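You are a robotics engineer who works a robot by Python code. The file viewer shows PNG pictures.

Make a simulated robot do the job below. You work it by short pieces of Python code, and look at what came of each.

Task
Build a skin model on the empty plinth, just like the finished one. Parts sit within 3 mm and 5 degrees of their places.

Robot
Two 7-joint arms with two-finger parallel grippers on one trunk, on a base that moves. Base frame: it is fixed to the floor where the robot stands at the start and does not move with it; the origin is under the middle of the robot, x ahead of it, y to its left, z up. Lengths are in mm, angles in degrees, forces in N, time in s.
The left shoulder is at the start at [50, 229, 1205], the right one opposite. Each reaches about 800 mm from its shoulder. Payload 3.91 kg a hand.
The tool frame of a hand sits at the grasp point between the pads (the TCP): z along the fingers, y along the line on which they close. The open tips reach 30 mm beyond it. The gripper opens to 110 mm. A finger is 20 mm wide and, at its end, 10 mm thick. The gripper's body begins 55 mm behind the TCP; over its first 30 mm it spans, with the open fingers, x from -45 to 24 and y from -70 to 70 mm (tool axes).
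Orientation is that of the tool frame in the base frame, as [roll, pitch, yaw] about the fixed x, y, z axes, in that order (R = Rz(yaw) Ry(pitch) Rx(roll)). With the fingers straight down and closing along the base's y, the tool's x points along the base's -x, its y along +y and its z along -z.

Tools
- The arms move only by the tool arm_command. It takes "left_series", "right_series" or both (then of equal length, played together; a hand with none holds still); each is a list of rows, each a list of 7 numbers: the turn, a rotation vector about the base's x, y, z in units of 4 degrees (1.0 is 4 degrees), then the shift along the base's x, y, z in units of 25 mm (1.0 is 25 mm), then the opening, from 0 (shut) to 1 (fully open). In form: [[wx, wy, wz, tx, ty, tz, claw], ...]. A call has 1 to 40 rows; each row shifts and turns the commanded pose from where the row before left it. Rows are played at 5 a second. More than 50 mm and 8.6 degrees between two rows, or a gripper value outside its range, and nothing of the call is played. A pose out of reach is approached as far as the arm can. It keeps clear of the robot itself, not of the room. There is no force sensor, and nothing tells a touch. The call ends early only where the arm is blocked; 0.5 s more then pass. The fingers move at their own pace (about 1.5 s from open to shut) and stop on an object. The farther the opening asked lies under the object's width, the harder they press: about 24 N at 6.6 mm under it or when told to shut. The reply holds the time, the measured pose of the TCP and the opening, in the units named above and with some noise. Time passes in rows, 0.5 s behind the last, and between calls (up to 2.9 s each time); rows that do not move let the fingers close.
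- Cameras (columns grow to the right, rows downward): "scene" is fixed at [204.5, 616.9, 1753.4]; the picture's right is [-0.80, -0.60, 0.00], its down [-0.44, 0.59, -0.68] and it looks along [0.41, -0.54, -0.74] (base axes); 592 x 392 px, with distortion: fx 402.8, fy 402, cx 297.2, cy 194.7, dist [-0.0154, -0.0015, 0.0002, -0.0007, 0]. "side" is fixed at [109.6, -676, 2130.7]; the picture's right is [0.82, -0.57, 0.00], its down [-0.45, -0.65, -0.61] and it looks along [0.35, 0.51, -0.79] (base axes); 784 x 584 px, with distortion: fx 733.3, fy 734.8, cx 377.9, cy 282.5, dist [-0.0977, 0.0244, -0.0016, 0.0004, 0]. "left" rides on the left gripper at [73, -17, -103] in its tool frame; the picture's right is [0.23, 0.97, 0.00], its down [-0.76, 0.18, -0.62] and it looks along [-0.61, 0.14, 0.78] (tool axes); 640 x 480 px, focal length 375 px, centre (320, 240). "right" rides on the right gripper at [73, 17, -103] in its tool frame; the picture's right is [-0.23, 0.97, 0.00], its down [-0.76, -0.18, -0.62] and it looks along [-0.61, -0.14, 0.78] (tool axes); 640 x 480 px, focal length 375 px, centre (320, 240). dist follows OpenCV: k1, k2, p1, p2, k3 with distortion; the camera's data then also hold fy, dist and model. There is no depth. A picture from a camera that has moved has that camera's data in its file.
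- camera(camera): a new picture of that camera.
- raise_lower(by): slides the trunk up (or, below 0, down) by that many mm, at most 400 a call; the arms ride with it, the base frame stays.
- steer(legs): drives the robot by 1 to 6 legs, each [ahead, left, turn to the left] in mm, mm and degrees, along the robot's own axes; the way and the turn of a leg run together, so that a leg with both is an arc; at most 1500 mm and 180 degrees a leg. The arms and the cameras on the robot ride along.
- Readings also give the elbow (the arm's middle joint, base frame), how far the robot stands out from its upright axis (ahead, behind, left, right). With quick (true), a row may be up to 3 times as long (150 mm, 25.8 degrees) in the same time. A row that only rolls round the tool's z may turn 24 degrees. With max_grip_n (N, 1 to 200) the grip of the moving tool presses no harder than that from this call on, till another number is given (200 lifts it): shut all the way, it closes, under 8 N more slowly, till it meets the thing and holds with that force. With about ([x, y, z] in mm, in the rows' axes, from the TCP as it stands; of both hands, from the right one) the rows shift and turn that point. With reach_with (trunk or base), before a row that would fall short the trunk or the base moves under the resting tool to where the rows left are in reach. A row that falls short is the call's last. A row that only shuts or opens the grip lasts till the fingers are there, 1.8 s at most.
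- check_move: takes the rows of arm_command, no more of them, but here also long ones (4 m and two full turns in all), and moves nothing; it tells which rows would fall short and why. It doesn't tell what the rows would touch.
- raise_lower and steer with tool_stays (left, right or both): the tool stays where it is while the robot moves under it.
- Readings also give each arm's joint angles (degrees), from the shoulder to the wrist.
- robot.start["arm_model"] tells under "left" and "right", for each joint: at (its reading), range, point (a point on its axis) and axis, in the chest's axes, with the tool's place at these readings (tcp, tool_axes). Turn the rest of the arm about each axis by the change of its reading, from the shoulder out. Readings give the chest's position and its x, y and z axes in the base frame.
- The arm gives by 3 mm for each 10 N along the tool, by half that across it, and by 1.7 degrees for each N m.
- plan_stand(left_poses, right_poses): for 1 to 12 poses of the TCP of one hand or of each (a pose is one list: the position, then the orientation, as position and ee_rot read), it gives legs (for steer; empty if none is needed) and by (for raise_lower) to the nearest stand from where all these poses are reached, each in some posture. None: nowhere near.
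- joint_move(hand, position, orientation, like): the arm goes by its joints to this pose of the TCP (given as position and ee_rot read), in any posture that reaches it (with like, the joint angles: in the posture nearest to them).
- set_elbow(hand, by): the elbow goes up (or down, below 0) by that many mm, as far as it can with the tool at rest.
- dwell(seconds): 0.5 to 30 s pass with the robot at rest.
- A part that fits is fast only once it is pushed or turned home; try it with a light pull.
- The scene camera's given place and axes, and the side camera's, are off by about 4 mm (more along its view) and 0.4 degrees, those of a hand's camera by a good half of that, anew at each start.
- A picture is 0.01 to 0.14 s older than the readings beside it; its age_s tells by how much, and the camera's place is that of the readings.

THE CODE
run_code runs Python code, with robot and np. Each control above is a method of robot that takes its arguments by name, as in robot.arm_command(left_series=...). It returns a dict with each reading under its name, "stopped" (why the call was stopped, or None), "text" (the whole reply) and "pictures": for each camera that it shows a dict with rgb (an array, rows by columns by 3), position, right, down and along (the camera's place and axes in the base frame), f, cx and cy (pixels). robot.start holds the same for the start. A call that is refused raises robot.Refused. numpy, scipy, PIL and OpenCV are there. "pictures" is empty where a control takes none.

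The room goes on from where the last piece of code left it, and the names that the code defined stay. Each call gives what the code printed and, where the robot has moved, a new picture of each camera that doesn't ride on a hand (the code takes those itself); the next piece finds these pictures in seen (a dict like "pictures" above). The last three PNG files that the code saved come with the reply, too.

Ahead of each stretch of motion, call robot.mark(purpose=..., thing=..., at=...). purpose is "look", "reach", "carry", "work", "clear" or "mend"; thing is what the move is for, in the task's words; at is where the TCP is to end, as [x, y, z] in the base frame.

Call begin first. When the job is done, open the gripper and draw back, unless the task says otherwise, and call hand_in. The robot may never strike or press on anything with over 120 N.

Request:
begin()

```text
The code runs in /workdir/runs/start0.
clock: 0.0
left_position: [240.2, 158.9, 1234.0]
left_ee_rot: [-179.7, -0.1, -180.0]
left_finger_gap: 110.1
left_joint angles: [135.0, 49.3, -85.6, 129.0, -42.3, 99.4, -94.7]
left_elbow: [203.4, 449.8, 1358.6]
right_position: [345.7, -63.2, 1164.5]
right_ee_rot: [-179.9, -0.1, 180.0]
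right_finger_gap: 109.9
right_joint angles: [98.5, 25.8, -70.1, 112.8, -73.1, 108.3, -88.8]
right_elbow: [332.2, -343.7, 1253.8]
trunk travel left (down, up): [-425.0, 78.0]
robot x, y, heading: [4.9, -2.1, 0.2]
stands out: [402.0, 295.0, 511.0, 411.0]
chest position: [0.7, -0.0, 1204.7]
chest axes: [[1.0, 0.0, 0.0], [0.0, 1.0, 0.0], [0.0, 0.0, 1.0]]
at 0 s; pictures: scene, side
```

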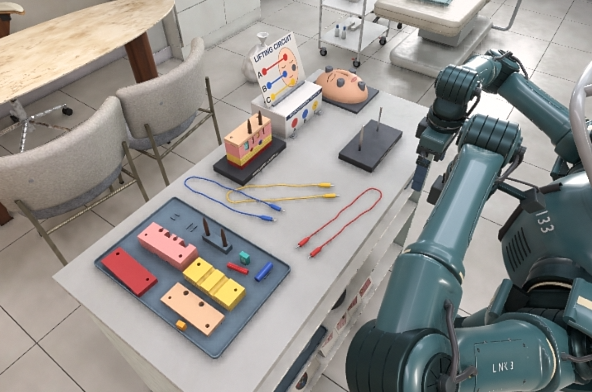

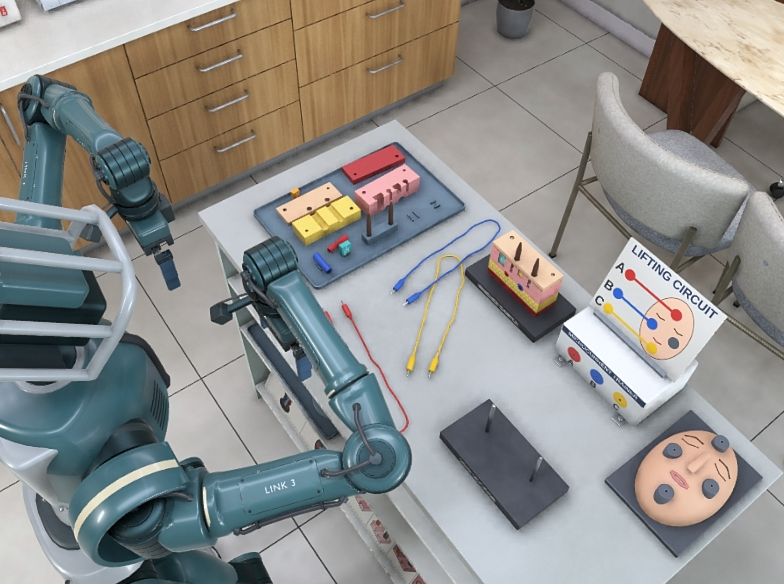

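```python
import cv2, json
from PIL import Image
s=robot.start
print(s.keys())
for k,v in s.items():
    if k not in('pictures',): print(k, v)
for k,p in s['pictures'].items():
    print(k,{a:b for a,b in p.items() if a!='rgb'})
def crop(img,box,sc,name):
    x0,y0,x1,y1=box
    im=Image.fromarray(img[y0:y1,x0:x1]).resize((int((x1-x0)*sc),int((y1-y0)*sc)),Image.BICUBIC)
    im.save(name)
sd=s['pictures']['side']['rgb']; sn=s['pictures']['scene']['rgb']
crop(sd,(245,130,475,300),5,'a.png')
crop(sd,(450,210,600,350),7,'b.png')
crop(sn,(85,185,305,365),5,'c.png')
```

```text
dict_keys(['stopped', 'text', 'clock', 'left_position', 'left_ee_rot', 'left_finger_gap', 'left_joint angles', 'left_elbow', 'right_position', 'right_ee_rot', 'right_finger_gap', 'right_joint angles', 'right_elbow', 'trunk travel left (down, up)', 'robot x, y, heading', 'stands out', 'chest position', 'chest axes', 'pictures', 'arm_model'])
stopped None
text clock: 0.0
left_position: [240.2, 158.9, 1234.0]
left_ee_rot: [-179.7, -0.1, -180.0]
left_finger_gap: 110.1
left_joint angles: [135.0, 49.3, -85.6, 129.0, -42.3, 99.4, -94.7]
left_elbow: [203.4, 449.8, 1358.6]
right_position: [345.7, -63.2, 1164.5]
right_ee_rot: [-179.9, -0.1, 180.0]
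right_finger_gap: 109.9
right_joint angles: [98.5, 25.8, -70.1, 112.8, -73.1, 108.3, -88.8]
right_elbow: [332.2, -343.7, 1253.8]
trunk travel left (down, up): [-425.0, 78.0]
robot x, y, heading: [4.9, -2.1, 0.2]
stands out: [402.0, 295.0, 511.0, 411.0]
chest position: [0.7, -0.0, 1204.7]
chest axes: [[1.0, 0.0, 0.0], [0.0, 1.0, 0.0], [0.0, 0.0, 1.0]]
clock 0.0
left_position [240.2, 158.9, 1234.0]
left_ee_rot [-179.7, -0.1, -180.0]
left_finger_gap 110.1
left_joint angles [135.0, 49.3, -85.6, 129.0, -42.3, 99.4, -94.7]
left_elbow [203.4, 449.8, 1358.6]
right_position [345.7, -63.2, 1164.5]
right_ee_rot [-179.9, -0.1, 180.0]
right_finger_gap 109.9
right_joint angles [98.5, 25.8, -70.1, 112.8, -73.1, 108.3, -88.8]
right_elbow [332.2, -343.7, 1253.8]
trunk travel left (down, up) [-425.0, 78.0]
robot x, y, heading [4.9, -2.1, 0.2]
stands out [402.0, 295.0, 511.0, 411.0]
chest position [0.7, -0.0, 1204.7]
chest axes [[1.0, 0.0, 0.0], [0.0, 1.0, 0.0], [0.0, 0.0, 1.0]]
arm_model {'left': {'at': [135.03, 49.28, -85.6, 128.97, -42.3, 99.44, -94.75], 'range': [[-66.0, 170.0], [-23.0, 147.0], [-147.0, 147.0], [2.0, 144.0], [-164.0, 164.0], [-115.0, 115.0], [-172.0, 172.0]], 'point': [[50.0, 164.6, 0.0], [50.0, 229.0, 0.0], [92.9, 299.5, 42.9], [202.5, 451.0, 154.8], [223.7, 360.3, 185.5], [240.7, 159.9, 219.7], [240.7, 159.7, 164.7]], 'axis': [[0.0, -1.0, 0.0], [-0.7074, 0.0, 0.7068], [-0.4611, -0.7579, -0.4615], [0.7464, -0.05, -0.6636], [-0.0831, 0.9824, -0.1675], [0.9964, 0.0843, -0.0001], [-0.0002, 0.0035, 1.0]], 'slides': [False, False, False, False, False, False, False], 'tcp': [240.7, 159.2, 29.7], 'tool_axes': [[-1.0, -0.0015, -0.0002], [-0.0015, 1.0, -0.0035], [0.0002, -0.0035, -1.0]]}, 'right': {'at': [98.52, 25.77, -70.13, 112.8, -73.06, 108.25, -88.83], 'range': [[-66.0,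 170.0], [-23.0, 147.0], [-147.0, 147.0], [2.0, 144.0], [-164.0, 164.0], [-115.0, 115.0], [-172.0, 172.0]], 'point': [[50.0, -164.6, 0.0], [50.0, -229.0, 0.0], [132.8, -269.4, 12.4], [333.2, -346.8, 49.3], [350.5, -257.2, 84.9], [346.7, -63.5, 149.0], [346.7, -63.5, 94.0]], 'axis': [[0.0, -1.0, 0.0], [0.1481, 0.0, -0.989], [0.8906, -0.4348, 0.1334], [-0.2854, -0.306, 0.9082], [-0.0188, 0.9493, 0.3139], [-0.9998, -0.0198, 0.0], [0.0, 0.0008, -1.0]], 'slides': [False, False, False, False, False, False, False], 'tcp': [346.7, -63.4, -41.0], 'tool_axes': [[-1.0, 0.0007, 0.0], [0.0007, 1.0, 0.0008], [0.0, 0.0008, -1.0]]}}
scene {'position': array([ 204.5,  616.9, 1753.4]), 'right': array([-0.8007, -0.5991,  0.    ]), 'down': array([-0.4412,  0.5897, -0.6765]), 'along': array([ 0.4053, -0.5416, -0.7365]), 'f': 402.8, 'cx': 297.2, 'cy': 194.7, 'fy': 402.0, 'dist': array([-0.0154, -0.0015,  0.0002, -0.0007,  0.    ]), 'model': 'radial', 'age_s': 0.098}
right {'position': array([ 275. ,  -46.5, 1266.7]), 'right': array([2.297e-01, 9.733e-01, 1.000e-04]), 'down': array([ 0.7618, -0.1798,  0.6224]), 'along': array([ 0.6057, -0.1429, -0.7828]), 'f': 375.0, 'cx': 320.0, 'cy': 240.0, 'age_s': 0.033}
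left {'position': array([ 167.3,  142.2, 1338.5]), 'right': array([-0.2283,  0.9736, -0.0021]), 'down': array([0.7613, 0.1799, 0.6229]), 'along': array([ 0.6069,  0.1407, -0.7823]), 'f': 375.0, 'cx': 320.0, 'cy': 240.0, 'age_s': 0.042}
side {'position': array([ 109.6, -676. , 2130.7]), 'right': array([ 0.8222, -0.5693,  0.    ]), 'down': array([-0.4492, -0.6487, -0.6143]), 'along': array([ 0.3497,  0.505 , -0.7891]), 'f': 733.3, 'cx': 377.9, 'cy': 282.5, 'fy': 734.8, 'dist': array([-0.0977,  0.0244, -0.0016,  0.0004,  0.    ]), 'model': 'radial', 'age_s': 0.092}
at 0 s; pictures: a.png, b.png, c.png
```

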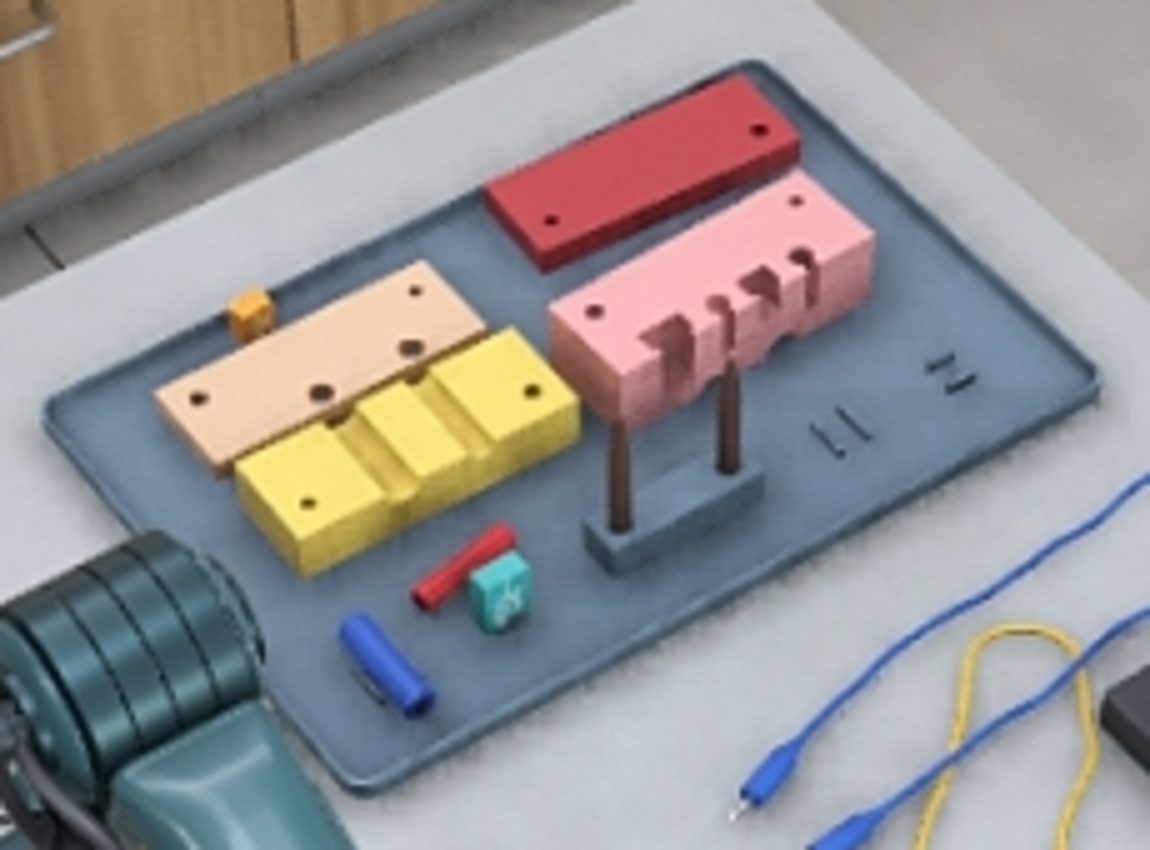

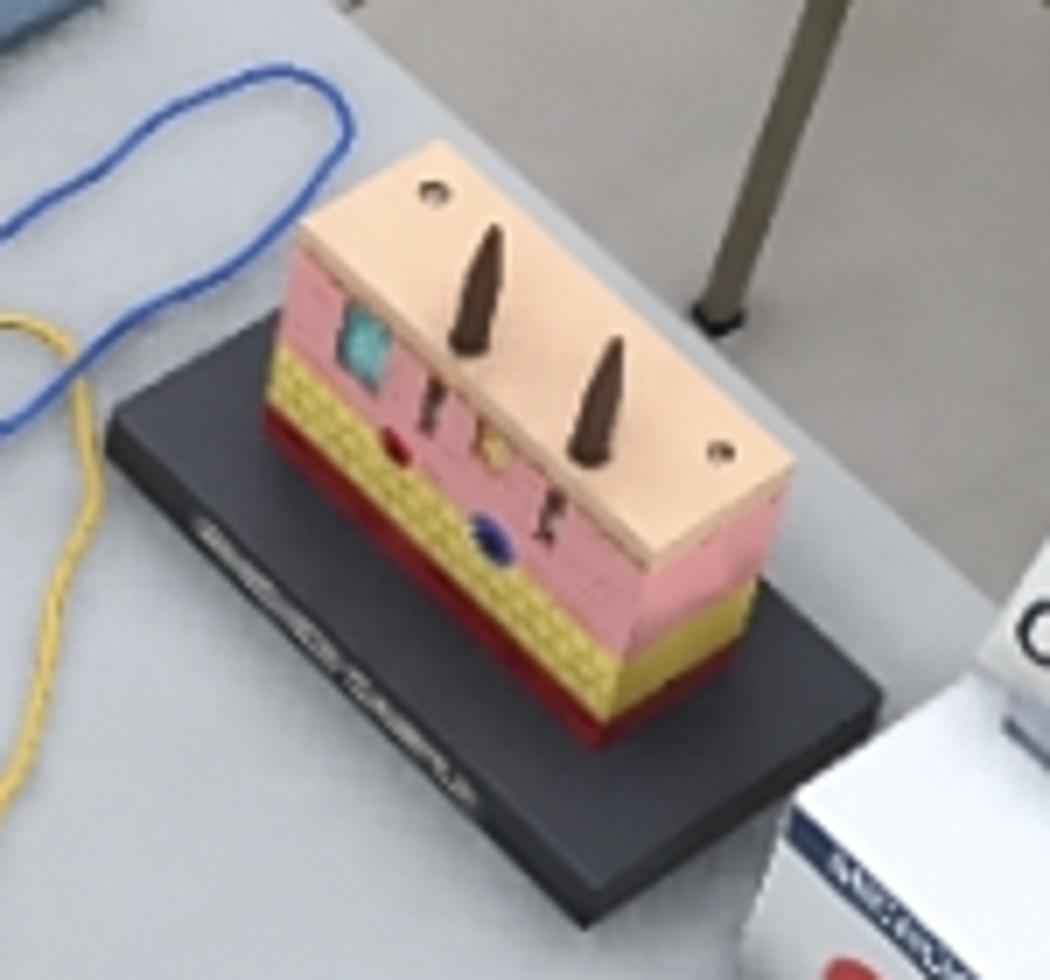

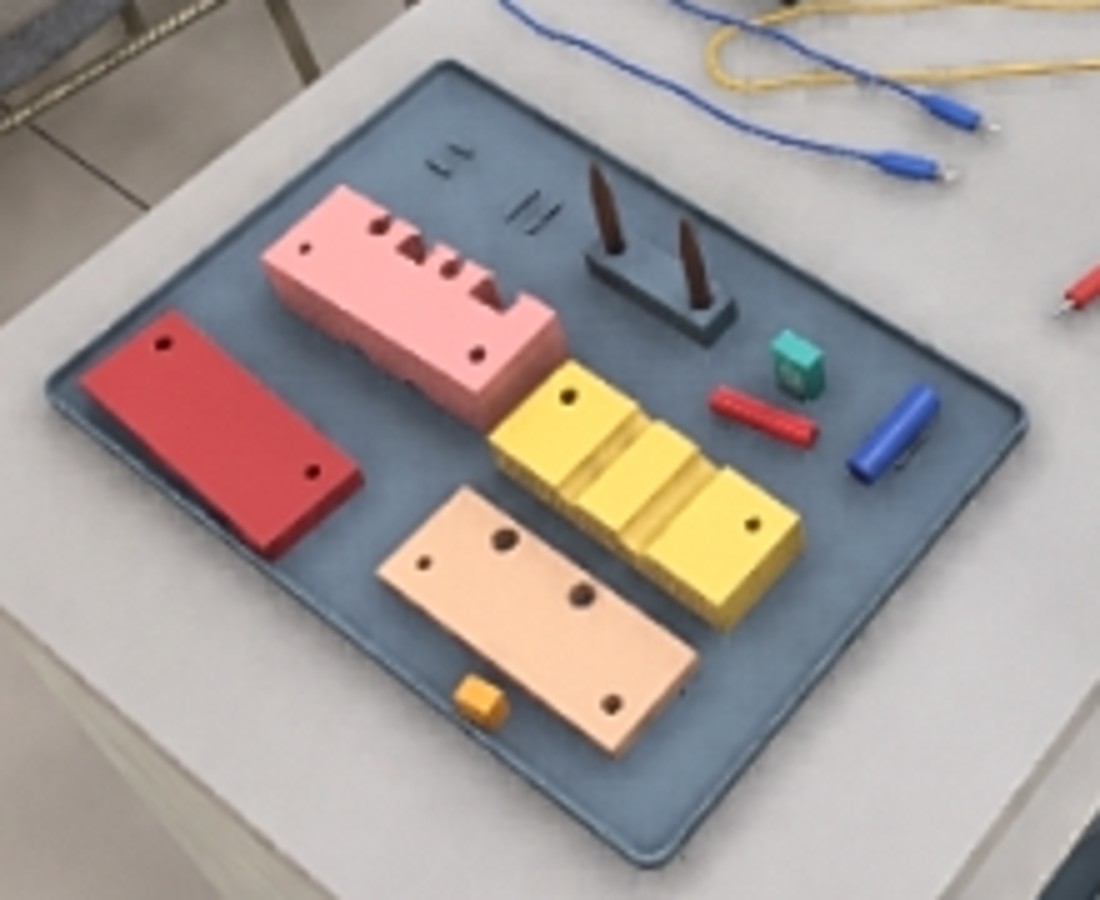

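```python
for c in ('left','right'):
    r=robot.camera(camera=c)
    Image.fromarray(r['pictures'][c]['rgb']).resize((1280,960),Image.BICUBIC).save(c+'.png')
    globals()['P0'+c]=r['pictures'][c]
print(r['text'])
crop(sd,(425,385,585,545),6,'b.png')
```

```text
taken
at 0 s; pictures: left.png, right.png, b.png
```

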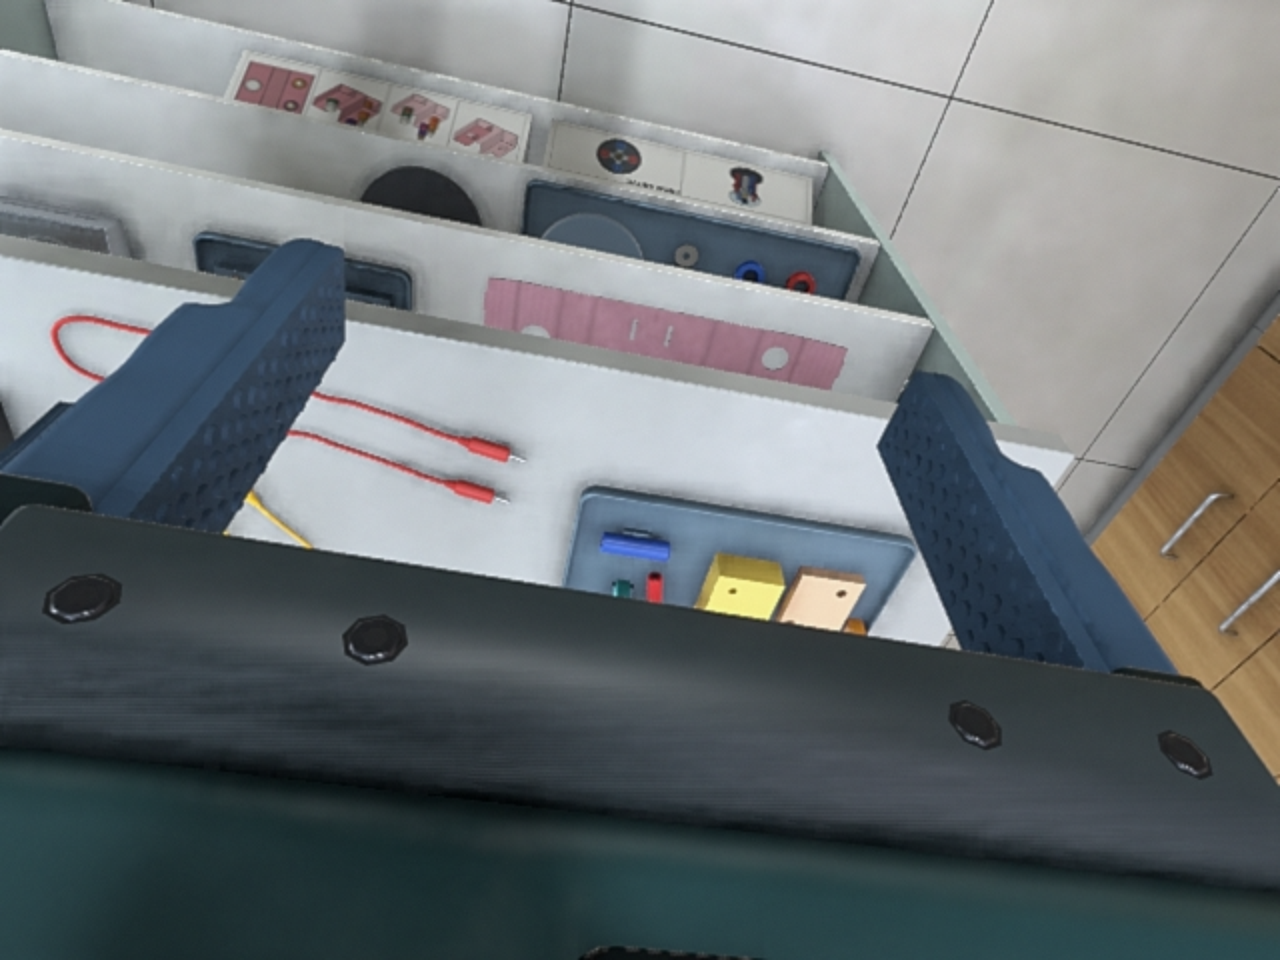

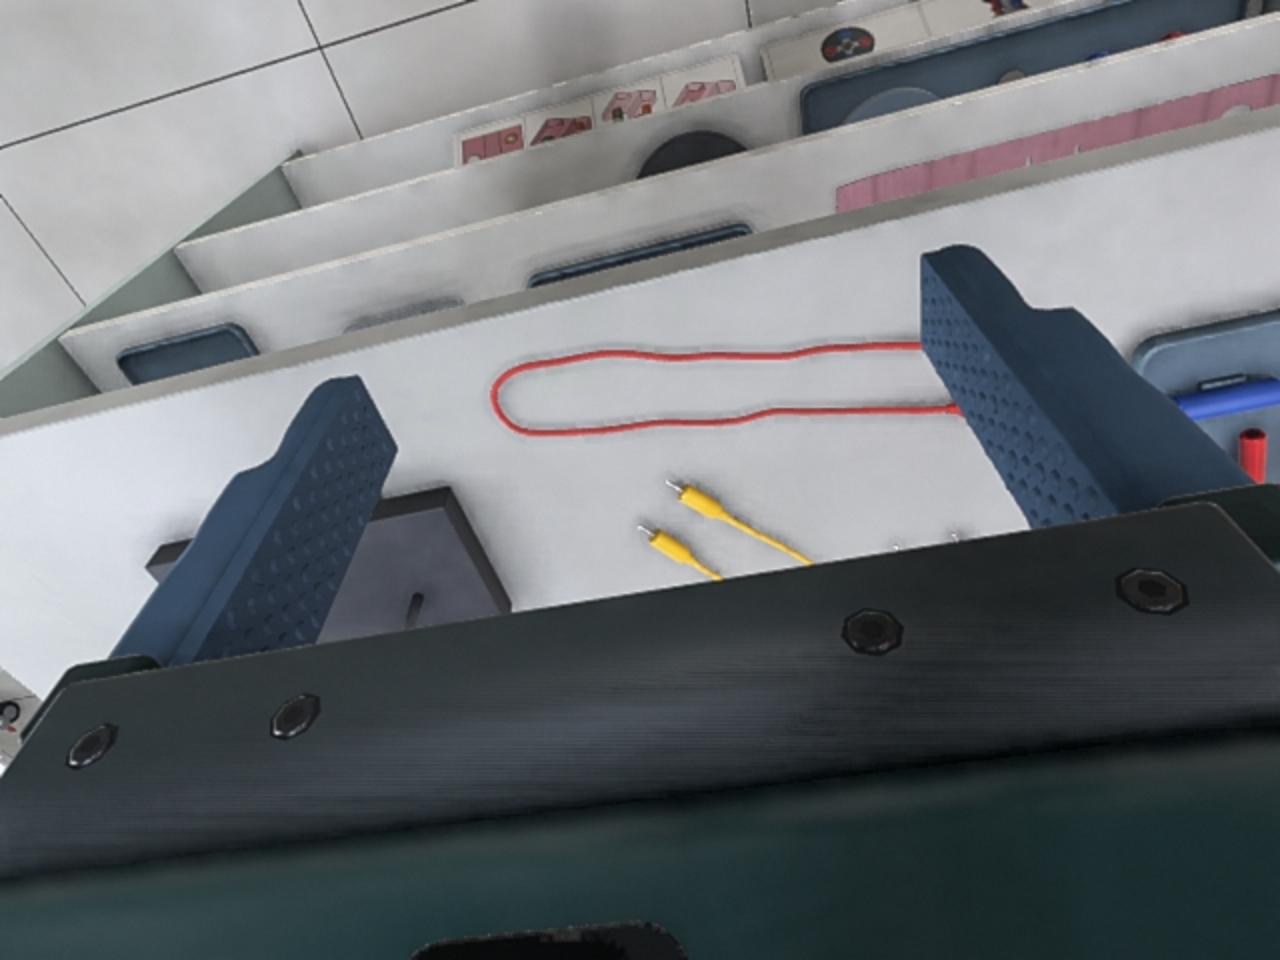

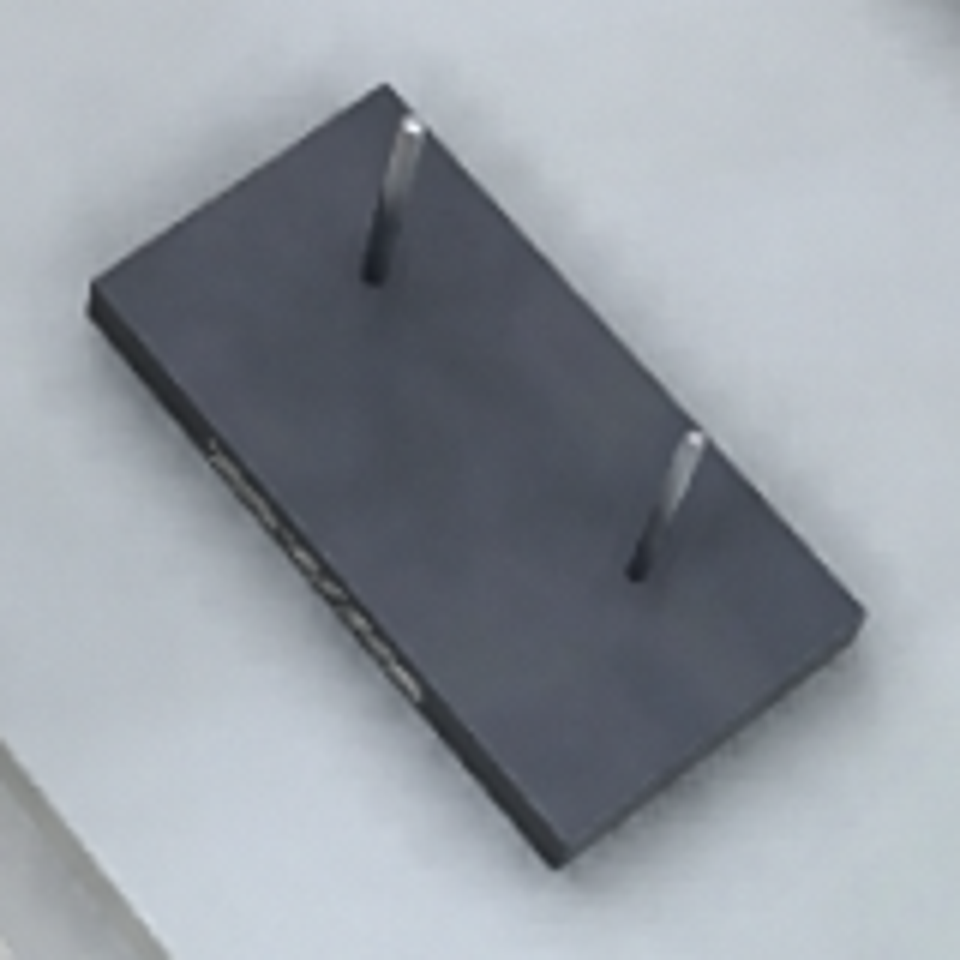

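```python
from scipy.spatial.transform import Rotation as Rot
from scipy.optimize import least_squares
def avgpic(c,n=8):
    ps=[robot.camera(camera=c)['pictures'][c] for i in range(n)]
    p=dict(ps[-1]); p['rgb']=np.clip(np.mean([q['rgb'].astype(float) for q in ps],0)+.5,0,255).astype(np.uint8)
    return p
def Kd(p):
    K=np.array([[p['f'],0,p['cx']],[0,p.get('fy',p['f']),p['cy']],[0,0,1.]])
    return K,np.array(p.get('dist',np.zeros(5)),float)
def RC(p):
    R=np.array([p['right'],p['down'],p['along']],float)
    U,_,Vt=np.linalg.svd(R); return U@Vt
def proj(p,X):
    X=np.atleast_2d(np.array(X,float)); K,d=Kd(p)
    Xc=(X-p['position'])@RC(p).T
    uv,_=cv2.projectPoints(Xc.reshape(-1,1,3),np.zeros(3),np.zeros(3),K,d)
    return uv.reshape(-1,2)
def ray(p,uv):
    K,d=Kd(p); n=cv2.undistortPoints(np.array(uv,float).reshape(-1,1,2),K,d).reshape(-1,2)
    v=np.c_[n,np.ones(len(n))]@RC(p); return v/np.linalg.norm(v,axis=1)[:,None]
def onz(p,uv,z):
    v=ray(p,uv); t=(z-p['position'][2])/v[:,2]; return p['position']+v*t[:,None]
def tri(obs):
    A=np.zeros((3,3));b=np.zeros(3)
    for p,uv in obs:
        v=ray(p,uv)[0];M=np.eye(3)-np.outer(v,v);A+=M;b+=M@p['position']
    X=np.linalg.solve(A,b)
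    return X,[np.round(proj(p,X)[0]-uv,2) for p,uv in obs]
np.set_printoptions(precision=2,suppress=True,linewidth=160)
SD=avgpic('side',10); SN=avgpic('scene',10)
def cc(box,sc): 
    return lambda x,y:(box[0]+(x+.5)/sc-.5, box[1]+(y+.5)/sc-.5)
A=cc((245,130),5); C=cc((85,185),5)
pairs={'redh1':((551,220),(312,471)),'redh2':((759,130),(163,343)),'pinkh1':((594,311),(477,355)),'pinkh2':((796,201),(305,248)),
'yelh1':((308,502),(753,524)),'yelh2':((532,390),(568,397)),'skinh1':((199,398),(612,704)),'skinh2':((415,291),(424,563)),
'skinH1':((321,392),(582,595)),'skinH2':((411,348),(505,540)),'hair1':((619,418),(686,217)),'hair2':((730,360),(594,163)),
'teal':((501,570),(797,347)),'orange':((250,300),(480,692))}
for k,(a,c) in pairs.items():
    X,e=tri([(SD,A(*a)),(SN,C(*c))]); print(k,X,e)
crop(SN['rgb'],(205,95,300,195),10,'a.png')
crop(SN['rgb'],(325,95,415,185),10,'b.png')
crop(SD['rgb'],(480,220,580,325),10,'c.png')
```

```text
redh1 [805.1  425.95 889.57] [array([ 0.26, -0.34]), array([0.33, 0.28])]
redh2 [927.64 422.84 887.59] [array([ 0.38, -0.56]), array([0.51, 0.42])]
pinkh1 [773.06 340.04 916.61] [array([ 0.33, -0.41]), array([0.37, 0.32])]
pinkh2 [895.15 347.93 915.09] [array([ 0.41, -0.58]), array([0.5 , 0.43])]
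yelh1 [605.95 323.06 904.87] [array([ 0.19, -0.18]), array([0.19, 0.16])]
yelh2 [728.08 325.31 902.73] [array([ 0.23, -0.27]), array([0.25, 0.22])]
skinh1 [604.11 422.09 887.17] [array([-0.07,  0.07]), array([-0.08, -0.07])]
skinh2 [726.03 425.52 885.72] [array([ 0.11, -0.13]), array([0.13, 0.11])]
skinH1 [653.26 392.56 887.58] [array([ 0.05, -0.05]), array([0.06, 0.05])]
skinH2 [704.07 394.11 886.12] [array([ 0.13, -0.14]), array([0.14, 0.12])]
hair1 [718.74 238.72 965.54] [array([ 0.34, -0.4 ]), array([0.35, 0.3 ])]
hair2 [780.14 241.13 964.33] [array([ 0.51, -0.65]), array([0.54, 0.48])]
teal [654.17 237.53 908.14] [array([ 0.3 , -0.31]), array([0.28, 0.24])]
orange [652.07 455.6  895.96] [array([-0.23,  0.24]), array([-0.27, -0.23])]
at 0 s; pictures: a.png, b.png, c.png
```

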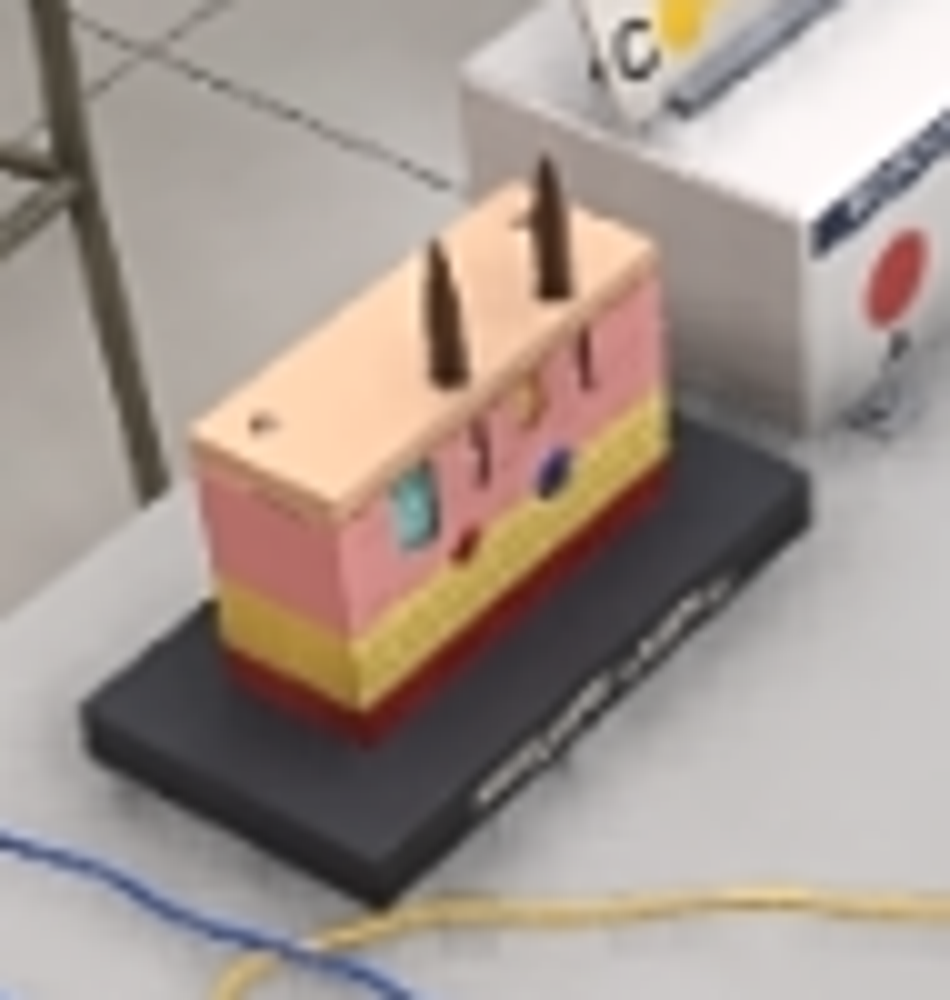

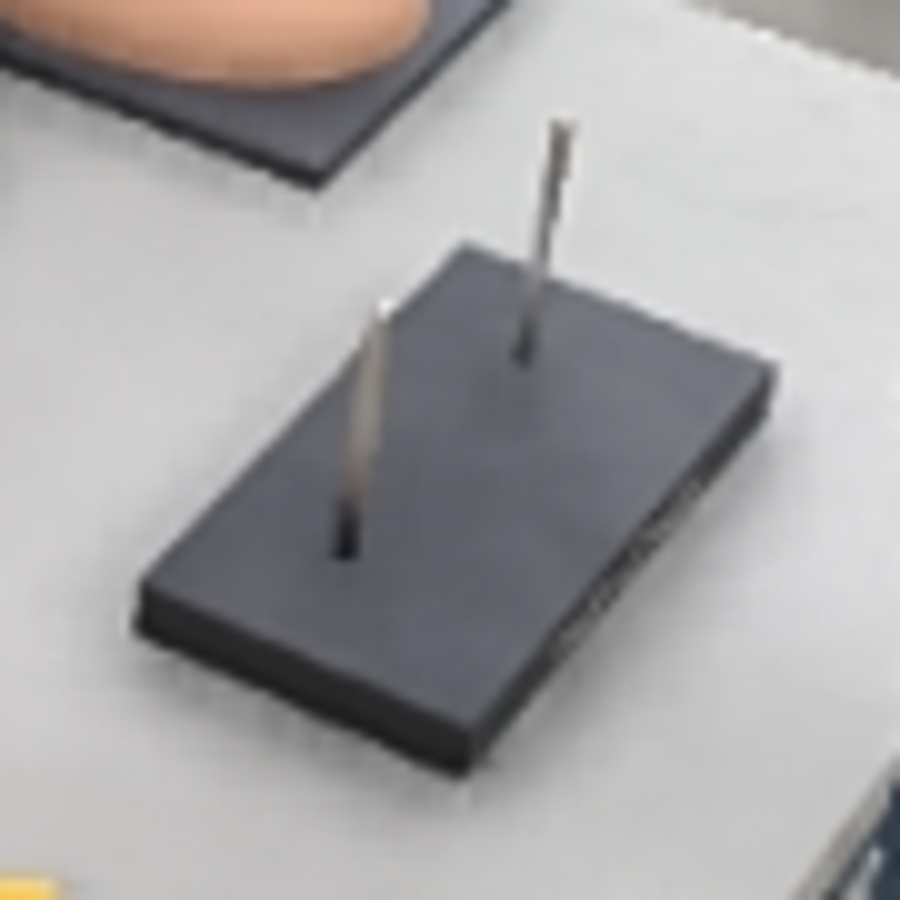

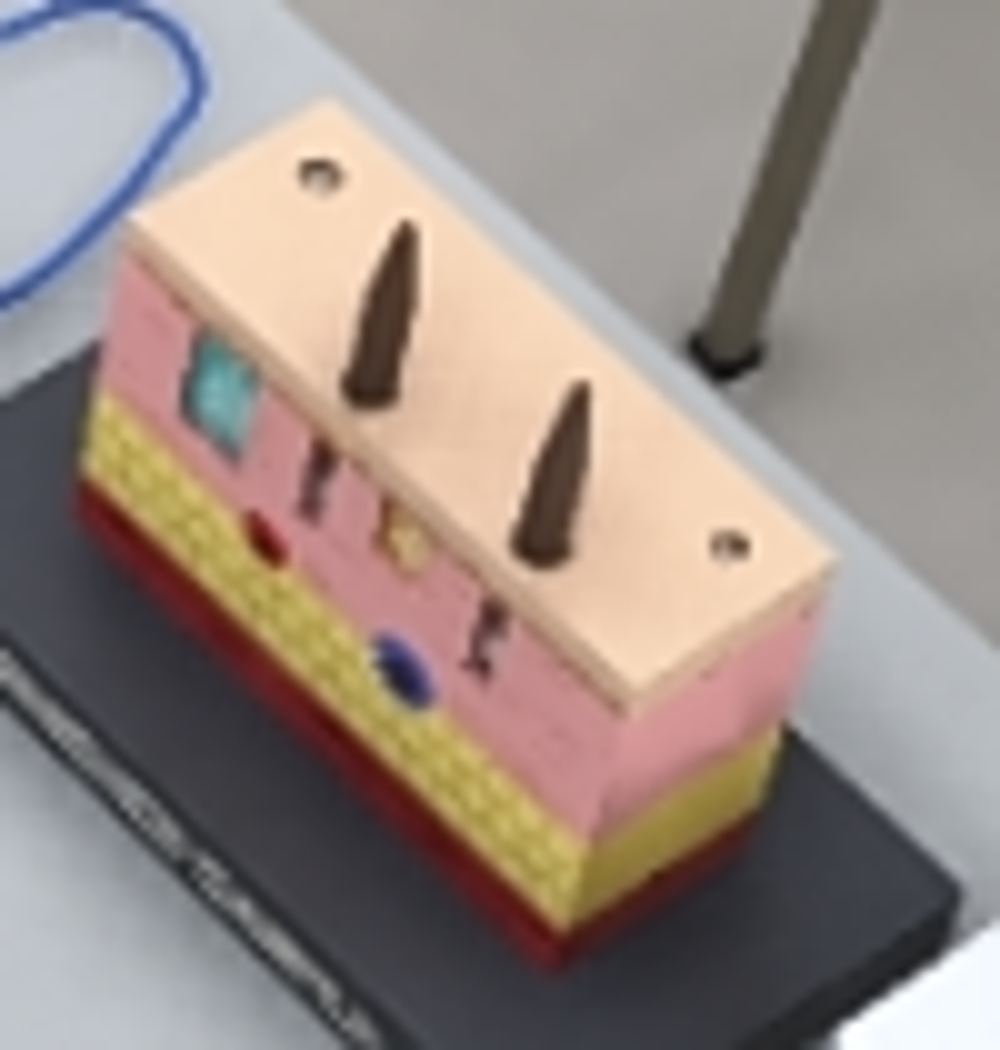

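```python
a10=cc((205,95),10); b10=cc((325,95),10); c10=cc((480,220),10); b6=cc((425,385),6); b7=cc((450,210),7)
pts={}
def T(k,a,c):
    X,e=tri([(SD,a),(SN,c)]); pts[k]=X; print(k,X,e)
T('pinL_top',b6(412,124),b10(384,303)); T('pinL_bot',b6(373,278),b10(345,552))
T('pinR_top',b6(696,438),b10(564,124)); T('pinR_bot',b6(636,574),b10(523,360))
T('pl_FL',b6(93,284),b10(473,730)); T('pl_BL',b6(386,84),b10(146,580)); T('pl_BR',b6(866,612),b10(466,243)); T('pl_FR',b6(566,852),b10(778,368))
T('pl_FLb',b6(88,316),b10(465,778))
T('m_FL',c10(128,215),a10(335,503));T('m_BL',c10(330,97),a10(188,432));T('m_FR',c10(632,697),a10(657,243));T('m_BR',c10(836,553),a10(520,182))
T('m_hL',c10(320,174),a10(262,422))
T('m_hair1',c10(408,220),a10(437,238));T('m_hair2',c10(584,380),a10(546,155))
T('m_hair1b',c10(372,388),a10(449,378));T('m_hair2b',c10(542,548),a10(553,290))
T('m_teal',c10(218,390),a10(412,505));T('m_or',c10(402,535),a10(527,397));T('m_red',c10(266,538),a10(465,547));T('m_blue',c10(402,670),a10(553,472))
T('m_FLb',c10(74,510),a10(368,745))
T('mp_FL',b7(112,415),a10(383,862));T('mp_FR',b7(595,890),a10(808,470))
for k,(a,c) in {'red1':((485,188),(274,538)),'red2':((742,72),(80,381)),'red3':((801,137),(175,311)),'red4':((541,254),(363,470)),
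 'pink1':((549,305),(476,395)),'pink2':((801,168),(261,259)),'pink3':((875,232),(343,184)),'pink4':((622,376),(555,314)),
 'yel1':((235,462),(727,598)),'yel2':((512,326),(488,436)),'yel3':((580,398),(572,359)),'yel4':((303,541),(800,519)),
 'skin1':((153,394),(616,752)),'skin2':((423,260),(377,571)),'skin3':((486,327),(466,486)),'skin4':((217,467),(699,655)),
 'redv1':((424,598),(812,433)),'redv2':((506,534),(717,399)),'bluev1':((352,625),(862,470)),'bluev2':((420,702),(930,393)),
 'tray1':((46,408),(650,866)),'tray2':((752,62),(48,387)),'tray3':((1098,378),(450,62)),'tray4':((360,794),(1027,418))}.items():
    T(k,A(*a),C(*c))
```

```text
pinL_top [ 627.72 -286.7   998.24] [array([ 1.87, -1.91]), array([1.17, 0.99])]
pinL_bot [ 628.47 -286.87  898.32] [array([ 1.78, -1.74]), array([1.11, 0.91])]
pinR_top [ 631.3  -407.16  993.88] [array([ 2.  , -2.02]), array([1.14, 0.96])]
pinR_bot [ 630.52 -407.12  898.89] [array([ 1.93, -1.88]), array([1.1, 0.9])]
pl_FL [ 555.21 -239.17  898.52] [array([ 1.47, -1.33]), array([0.94, 0.74])]
pl_BL [ 673.63 -237.13  898.73] [array([ 1.17, -1.19]), array([0.76, 0.65])]
pl_BR [ 679.59 -455.35  896.48] [array([ 1.93, -1.96]), array([1.07, 0.9 ])]
pl_FR [ 559.92 -458.68  895.93] [array([ 2.42, -2.23]), array([1.34, 1.01])]
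pl_FLb [ 554.89 -239.61  877.64] [array([ 1.53, -1.37]), array([0.98, 0.76])]
m_FL [871.04   6.43 995.8 ] [array([ 0.89, -1.21]), array([0.78, 0.75])]
m_BL [927.85   7.98 995.01] [array([ 0.89, -1.27]), array([0.8 , 0.78])]
m_FR [ 874.24 -144.79  994.69] [array([ 1.41, -1.84]), array([1.06, 1.04])]
m_BR [ 929.57 -142.71  996.16] [array([ 0.86, -1.17]), array([0.65, 0.66])]
m_hL [911.92  -7.37 996.  ] [array([ 1.07, -1.5 ]), array([0.94, 0.92])]
m_hair1 [ 881.71  -56.65 1046.98] [array([ 0.94, -1.32]), array([0.79, 0.79])]
m_hair2 [ 883.14 -106.68 1046.46] [array([ 1.01, -1.39]), array([0.8 , 0.81])]
m_hair1b [882.82 -56.68 995.05] [array([ 1.03, -1.39]), array([0.85, 0.83])]
m_hair2b [ 884.27 -107.06  995.28] [array([ 1.33, -1.77]), array([1.04, 1.02])]
m_teal [872.58 -25.92 971.5 ] [array([ 1.14, -1.51]), array([0.96, 0.92])]
m_or [873.98 -79.8  977.33] [array([ 1.  , -1.31]), array([0.8 , 0.77])]
m_red [873.3  -45.84 941.57] [array([ 0.92, -1.18]), array([0.74, 0.71])]
m_blue [873.83 -88.32 942.07] [array([ 1.07, -1.36]), array([0.83, 0.79])]
m_FLb [871.43   6.36 898.99] [array([ 0.93, -1.17]), array([0.78, 0.72])]
mp_FL [837.7   38.29 895.17] [array([ 0.74, -0.9 ]), array([0.63, 0.57])]
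mp_FR [ 844.46 -179.31  895.6 ] [array([ 1.52, -1.81]), array([1.07, 1.  ])]
red1 [789.41 461.01 891.69] [array([ 0.17, -0.22]), array([0.22, 0.19])]
red2 [944.56 462.54 886.76] [array([ 0.06, -0.09]), array([0.08, 0.07])]
red3 [940.99 406.51 887.23] [array([ 0.17, -0.25]), array([0.22, 0.18])]
red4 [787.99 410.09 887.76] [array([ 0.01, -0.01]), array([0.01, 0.01])]
pink1 [757.7  355.8  915.36] [array([ 0.09, -0.11]), array([0.1 , 0.09])]
pink2 [910.32 365.71 913.63] [array([ 0.15, -0.21]), array([0.19, 0.16])]
pink3 [912.61 308.49 916.06] [array([ 0.34, -0.49]), array([0.41, 0.36])]
pink4 [760.99 299.13 915.38] [array([ 0.36, -0.43]), array([0.38, 0.33])]
yel1 [588.88 359.32 908.6 ] [array([-0.1,  0.1]), array([-0.1 , -0.09])]
yel2 [742.71 364.62 903.3 ] [array([ 0.2 , -0.24]), array([0.23, 0.2 ])]
yel3 [743.18 308.34 902.76] [array([ 0.16, -0.19]), array([0.17, 0.15])]
yel4 [592.37 306.59 901.72] [array([-0.08,  0.08]), array([-0.08, -0.07])]
skin1 [587.32 436.81 886.8 ] [array([-0.22,  0.21]), array([-0.24, -0.21])]
skin2 [740.8  441.64 885.27] [array([ 0.14, -0.16]), array([0.16, 0.14])]
skin3 [740.85 385.42 886.38] [array([ 0.19, -0.22]), array([0.21, 0.18])]
skin4 [589.74 380.96 885.59] [array([-0.03,  0.03]), array([-0.03, -0.03])]
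redv1 [626.87 260.79 884.47] [array([ 0.15, -0.14]), array([0.14, 0.12])]
redv2 [679.36 273.76 882.1 ] [array([ 0.28, -0.29]), array([0.27, 0.23])]
bluev1 [591.22 263.3  887.85] [array([ 0.27, -0.26]), array([0.26, 0.22])]
bluev2 [592.62 209.05 887.99] [array([ 0.3 , -0.28]), array([0.27, 0.23])]
tray1 [542.83 462.81 880.88] [array([-0.51,  0.44]), array([-0.55, -0.49])]
tray2 [959.38 473.32 879.46] [array([ 0.3 , -0.46]), array([0.43, 0.35])]
tray3 [963.76 198.18 881.4 ] [array([ 0.45, -0.64]), array([0.48, 0.43])]
tray4 [547.77 187.11 879.23] [array([ 0.36, -0.32]), array([0.32, 0.27])]
at 0 s; pictures: none, as the robot has not moved
```

```python
T('tableFL',(198.5,212),(175,420)) if False else None
print(onz(SD,[(199,212),(395,120),(300,360),(400,506),(452,580),(700,397)],875))
print(onz(SN,[(53,275),(140,385),(260,385),(415,185),(428,107)],875))
print(onz(P0left,[(536,227),(300,172),(0,127)],875))
print(onz(P0right,[(0,217),(320,142),(639,66)],875))
for nm,poses in {'red+pl':[[866,434,906,180,0,180],[618,-347,1030,180,0,-90],[618,-347,926,180,0,-90]],
                 'red':[[866,434,906,180,0,180]],'pl':[[618,-347,926,180,0,90]],
                 'all':[[866,434,906,180,0,180],[835,332,920,180,0,180],[618,-347,1060,180,0,90],[618,-347,926,180,0,90]]}.items():
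    try:
        r=robot.plan_stand(left_poses=poses); print(nm,r['text'])
    except Exception as e: print(nm,e)
crop(SD['rgb'],(0,330,420,584),3,'a.png')
crop(SN['rgb'],(300,100,592,392),3.5,'b.png')
```

```text
[[ 438.42  541.17  875.  ]
 [1011.18  546.97  875.  ]
 [ 425.14   54.79  875.  ]
 [ 413.42 -305.82  875.  ]
 [ 409.38 -460.65  875.  ]
 [1025.23 -469.12  875.  ]]
[[1014.76  558.39  875.  ]
 [ 627.18  595.22  875.  ]
 [ 428.56  445.71  875.  ]
 [ 425.69 -275.31  875.  ]
 [ 564.22 -675.59  875.  ]]
[[ 425.77  542.45  875.  ]
 [ 416.36  171.25  875.  ]
 [ 441.27 -214.13  875.  ]]
[[ 448.19 -505.67  875.  ]
 [ 443.48  -86.23  875.  ]
 [ 438.64  234.44  875.  ]]
red+pl legs: None
by: None
red legs: [[300.0, 825.0, 0.0], [0.0, 0.0, -90.0]]
by: 0.0
pl legs: [[150.0, -375.0, 0.0]]
by: 0.0
all legs: None
by: None
at 0 s; pictures: scene, side, a.png, b.png
```

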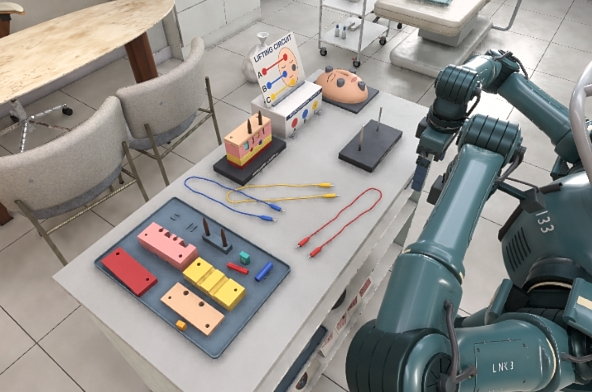

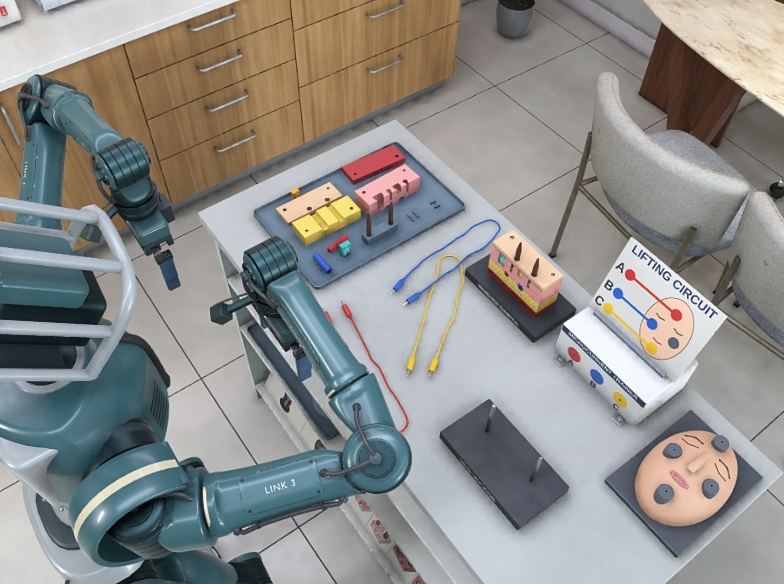

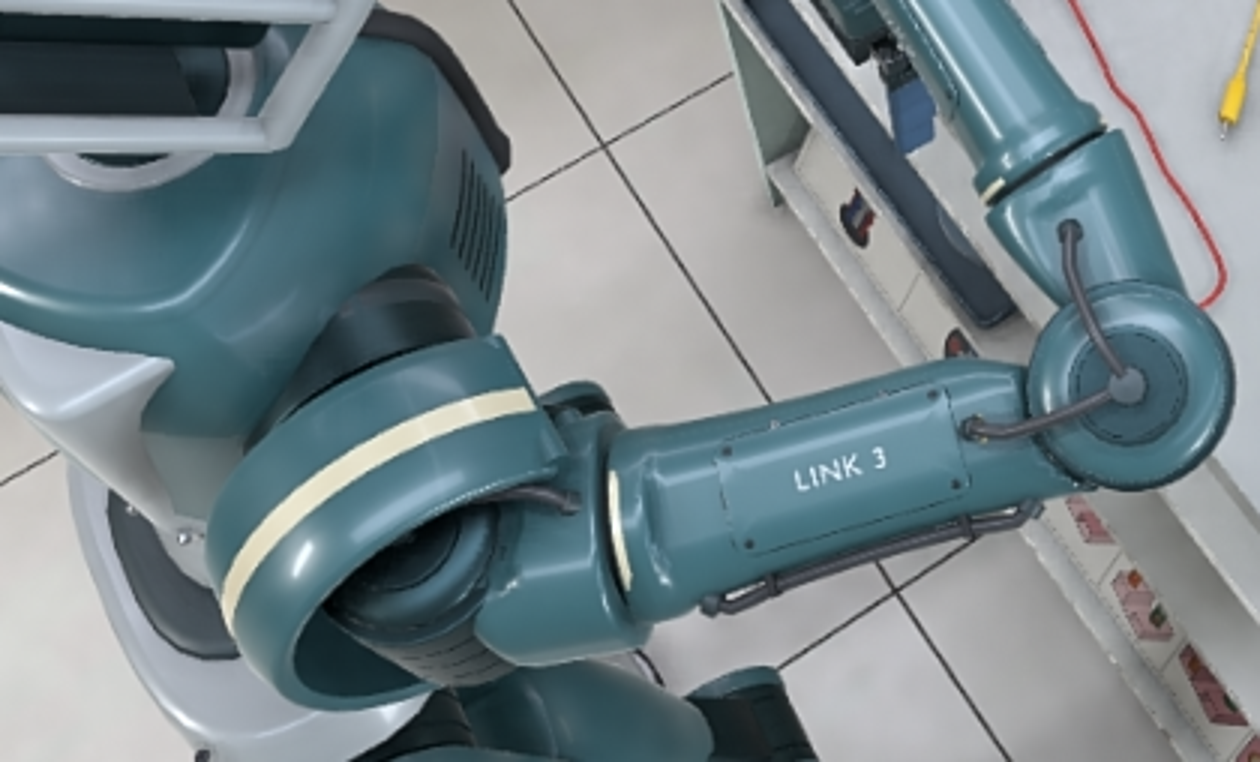

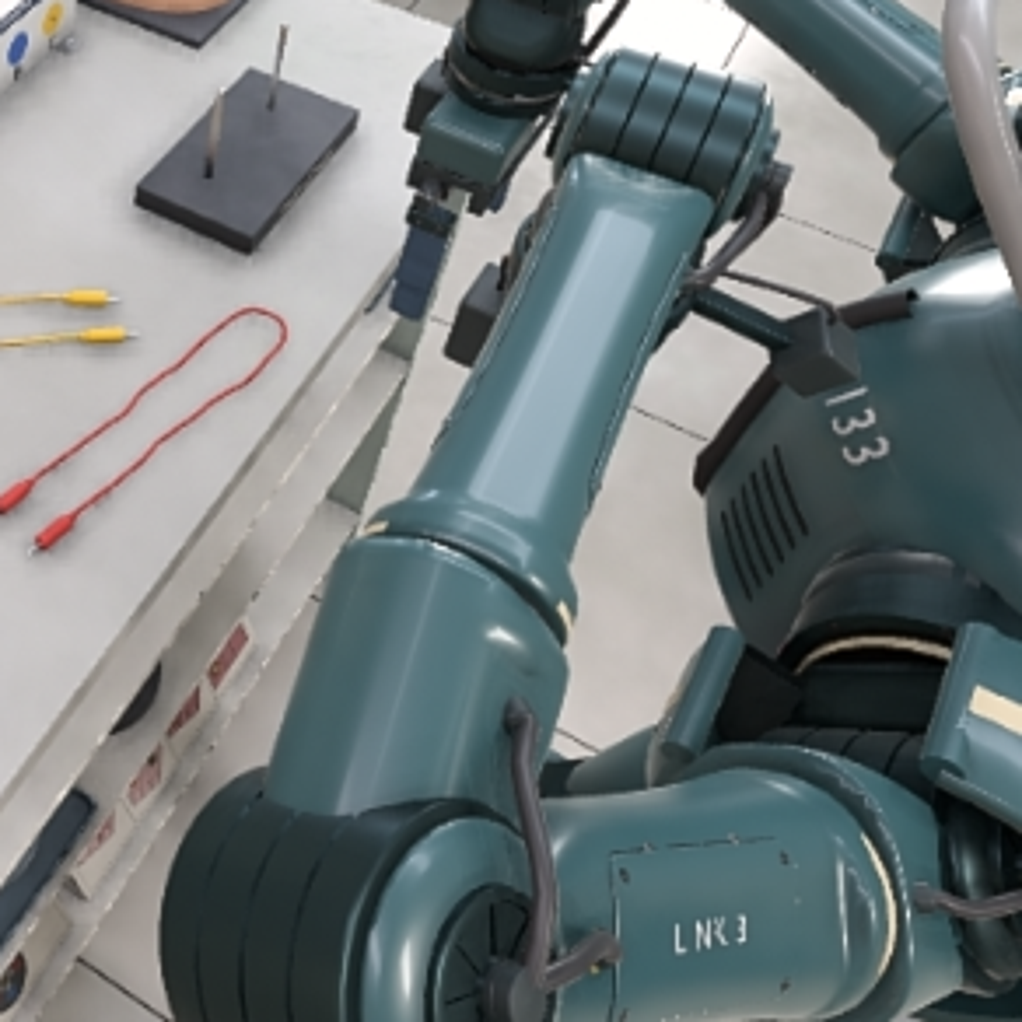

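```python
AM=robot.start['arm_model']
def fk(h,q,full=False):
    m=AM[h]; R=np.eye(3); t=np.zeros(3); P=[]
    for i in range(7):
        p=np.array(m['point'][i]); a=np.array(m['axis'][i]); a=a/np.linalg.norm(a)
        P.append(R@p+t)
        Ri=Rot.from_rotvec(a*np.radians(q[i]-m['at'][i])).as_matrix()
        t=t+R@(p-Ri@p); R=R@Ri
    Rt=R@np.array(m['tool_axes']).T; X=R@np.array(m['tcp'])+t
    return (X,Rt,np.array(P)) if full else (X,Rt)
q=np.array(AM['left']['at']); 
for e in (2,10,15,20,25,30,40):
    q[3]=e; X,R,P=fk('left',q,True); print(e,np.linalg.norm(P[5]-P[1]),np.linalg.norm(P[5]-X))
for x in (700,740,760,780,800,820,840,860):
    r=robot.plan_stand(left_poses=[[x,229,906,180,0,180]]); print(x,r['text'].replace('\n',' '))
for x in (760,780,800,820,840,860,900):
    r=robot.plan_stand(left_poses=[[x,-100,906,180,0,180]]); print(x,r['text'].replace('\n',' '))
```

```text
2 610.6272053249395 190.0012894693086
10 611.1886058838762 190.0012894693086
15 610.0273651697509 190.0012894693086
20 607.7052141285586 190.00128946930857
25 604.2265766952032 190.00128946930855
30 599.5980801331932 190.0012894693087
40 586.9289562197661 190.00128946930857
700 legs: [[75.0, 0.0, 0.0], [0.0, 0.0, -30.0]] by: 0.0
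740 legs: [[75.0, 0.0, 0.0], [0.0, 0.0, -60.0]] by: 0.0
760 legs: [[75.0, 75.0, 0.0], [0.0, 0.0, -60.0]] by: 0.0
780 legs: [[75.0, 75.0, 0.0], [0.0, 0.0, -60.0]] by: -100.0
800 legs: [[75.0, 150.0, 0.0], [0.0, 0.0, -60.0]] by: -100.0
820 legs: [[75.0, 150.0, 0.0], [0.0, 0.0, -60.0]] by: -100.0
840 legs: [[75.0, 75.0, 0.0], [0.0, 0.0, -60.0]] by: -100.0
860 legs: [[75.0, 75.0, 0.0], [0.0, 0.0, -60.0]] by: -100.0
760 legs: [[75.0, -75.0, 0.0], [0.0, 0.0, -60.0]] by: 0.0
780 legs: [[150.0, -300.0, 0.0], [0.0, 0.0, -30.0]] by: 0.0
800 legs: [[150.0, -300.0, 0.0], [0.0, 0.0, -30.0]] by: -100.0
820 legs: [[150.0, -300.0, 0.0], [0.0, 0.0, -60.0]] by: 0.0
840 legs: [[150.0, -300.0, 0.0], [0.0, 0.0, -60.0]] by: -100.0
860 legs: [[150.0, -300.0, 0.0], [0.0, 0.0, -60.0]] by: -100.0
900 legs: [[150.0, -300.0, 0.0], [0.0, 0.0, -60.0]] by: -100.0
at 0 s; pictures: scene, side
```

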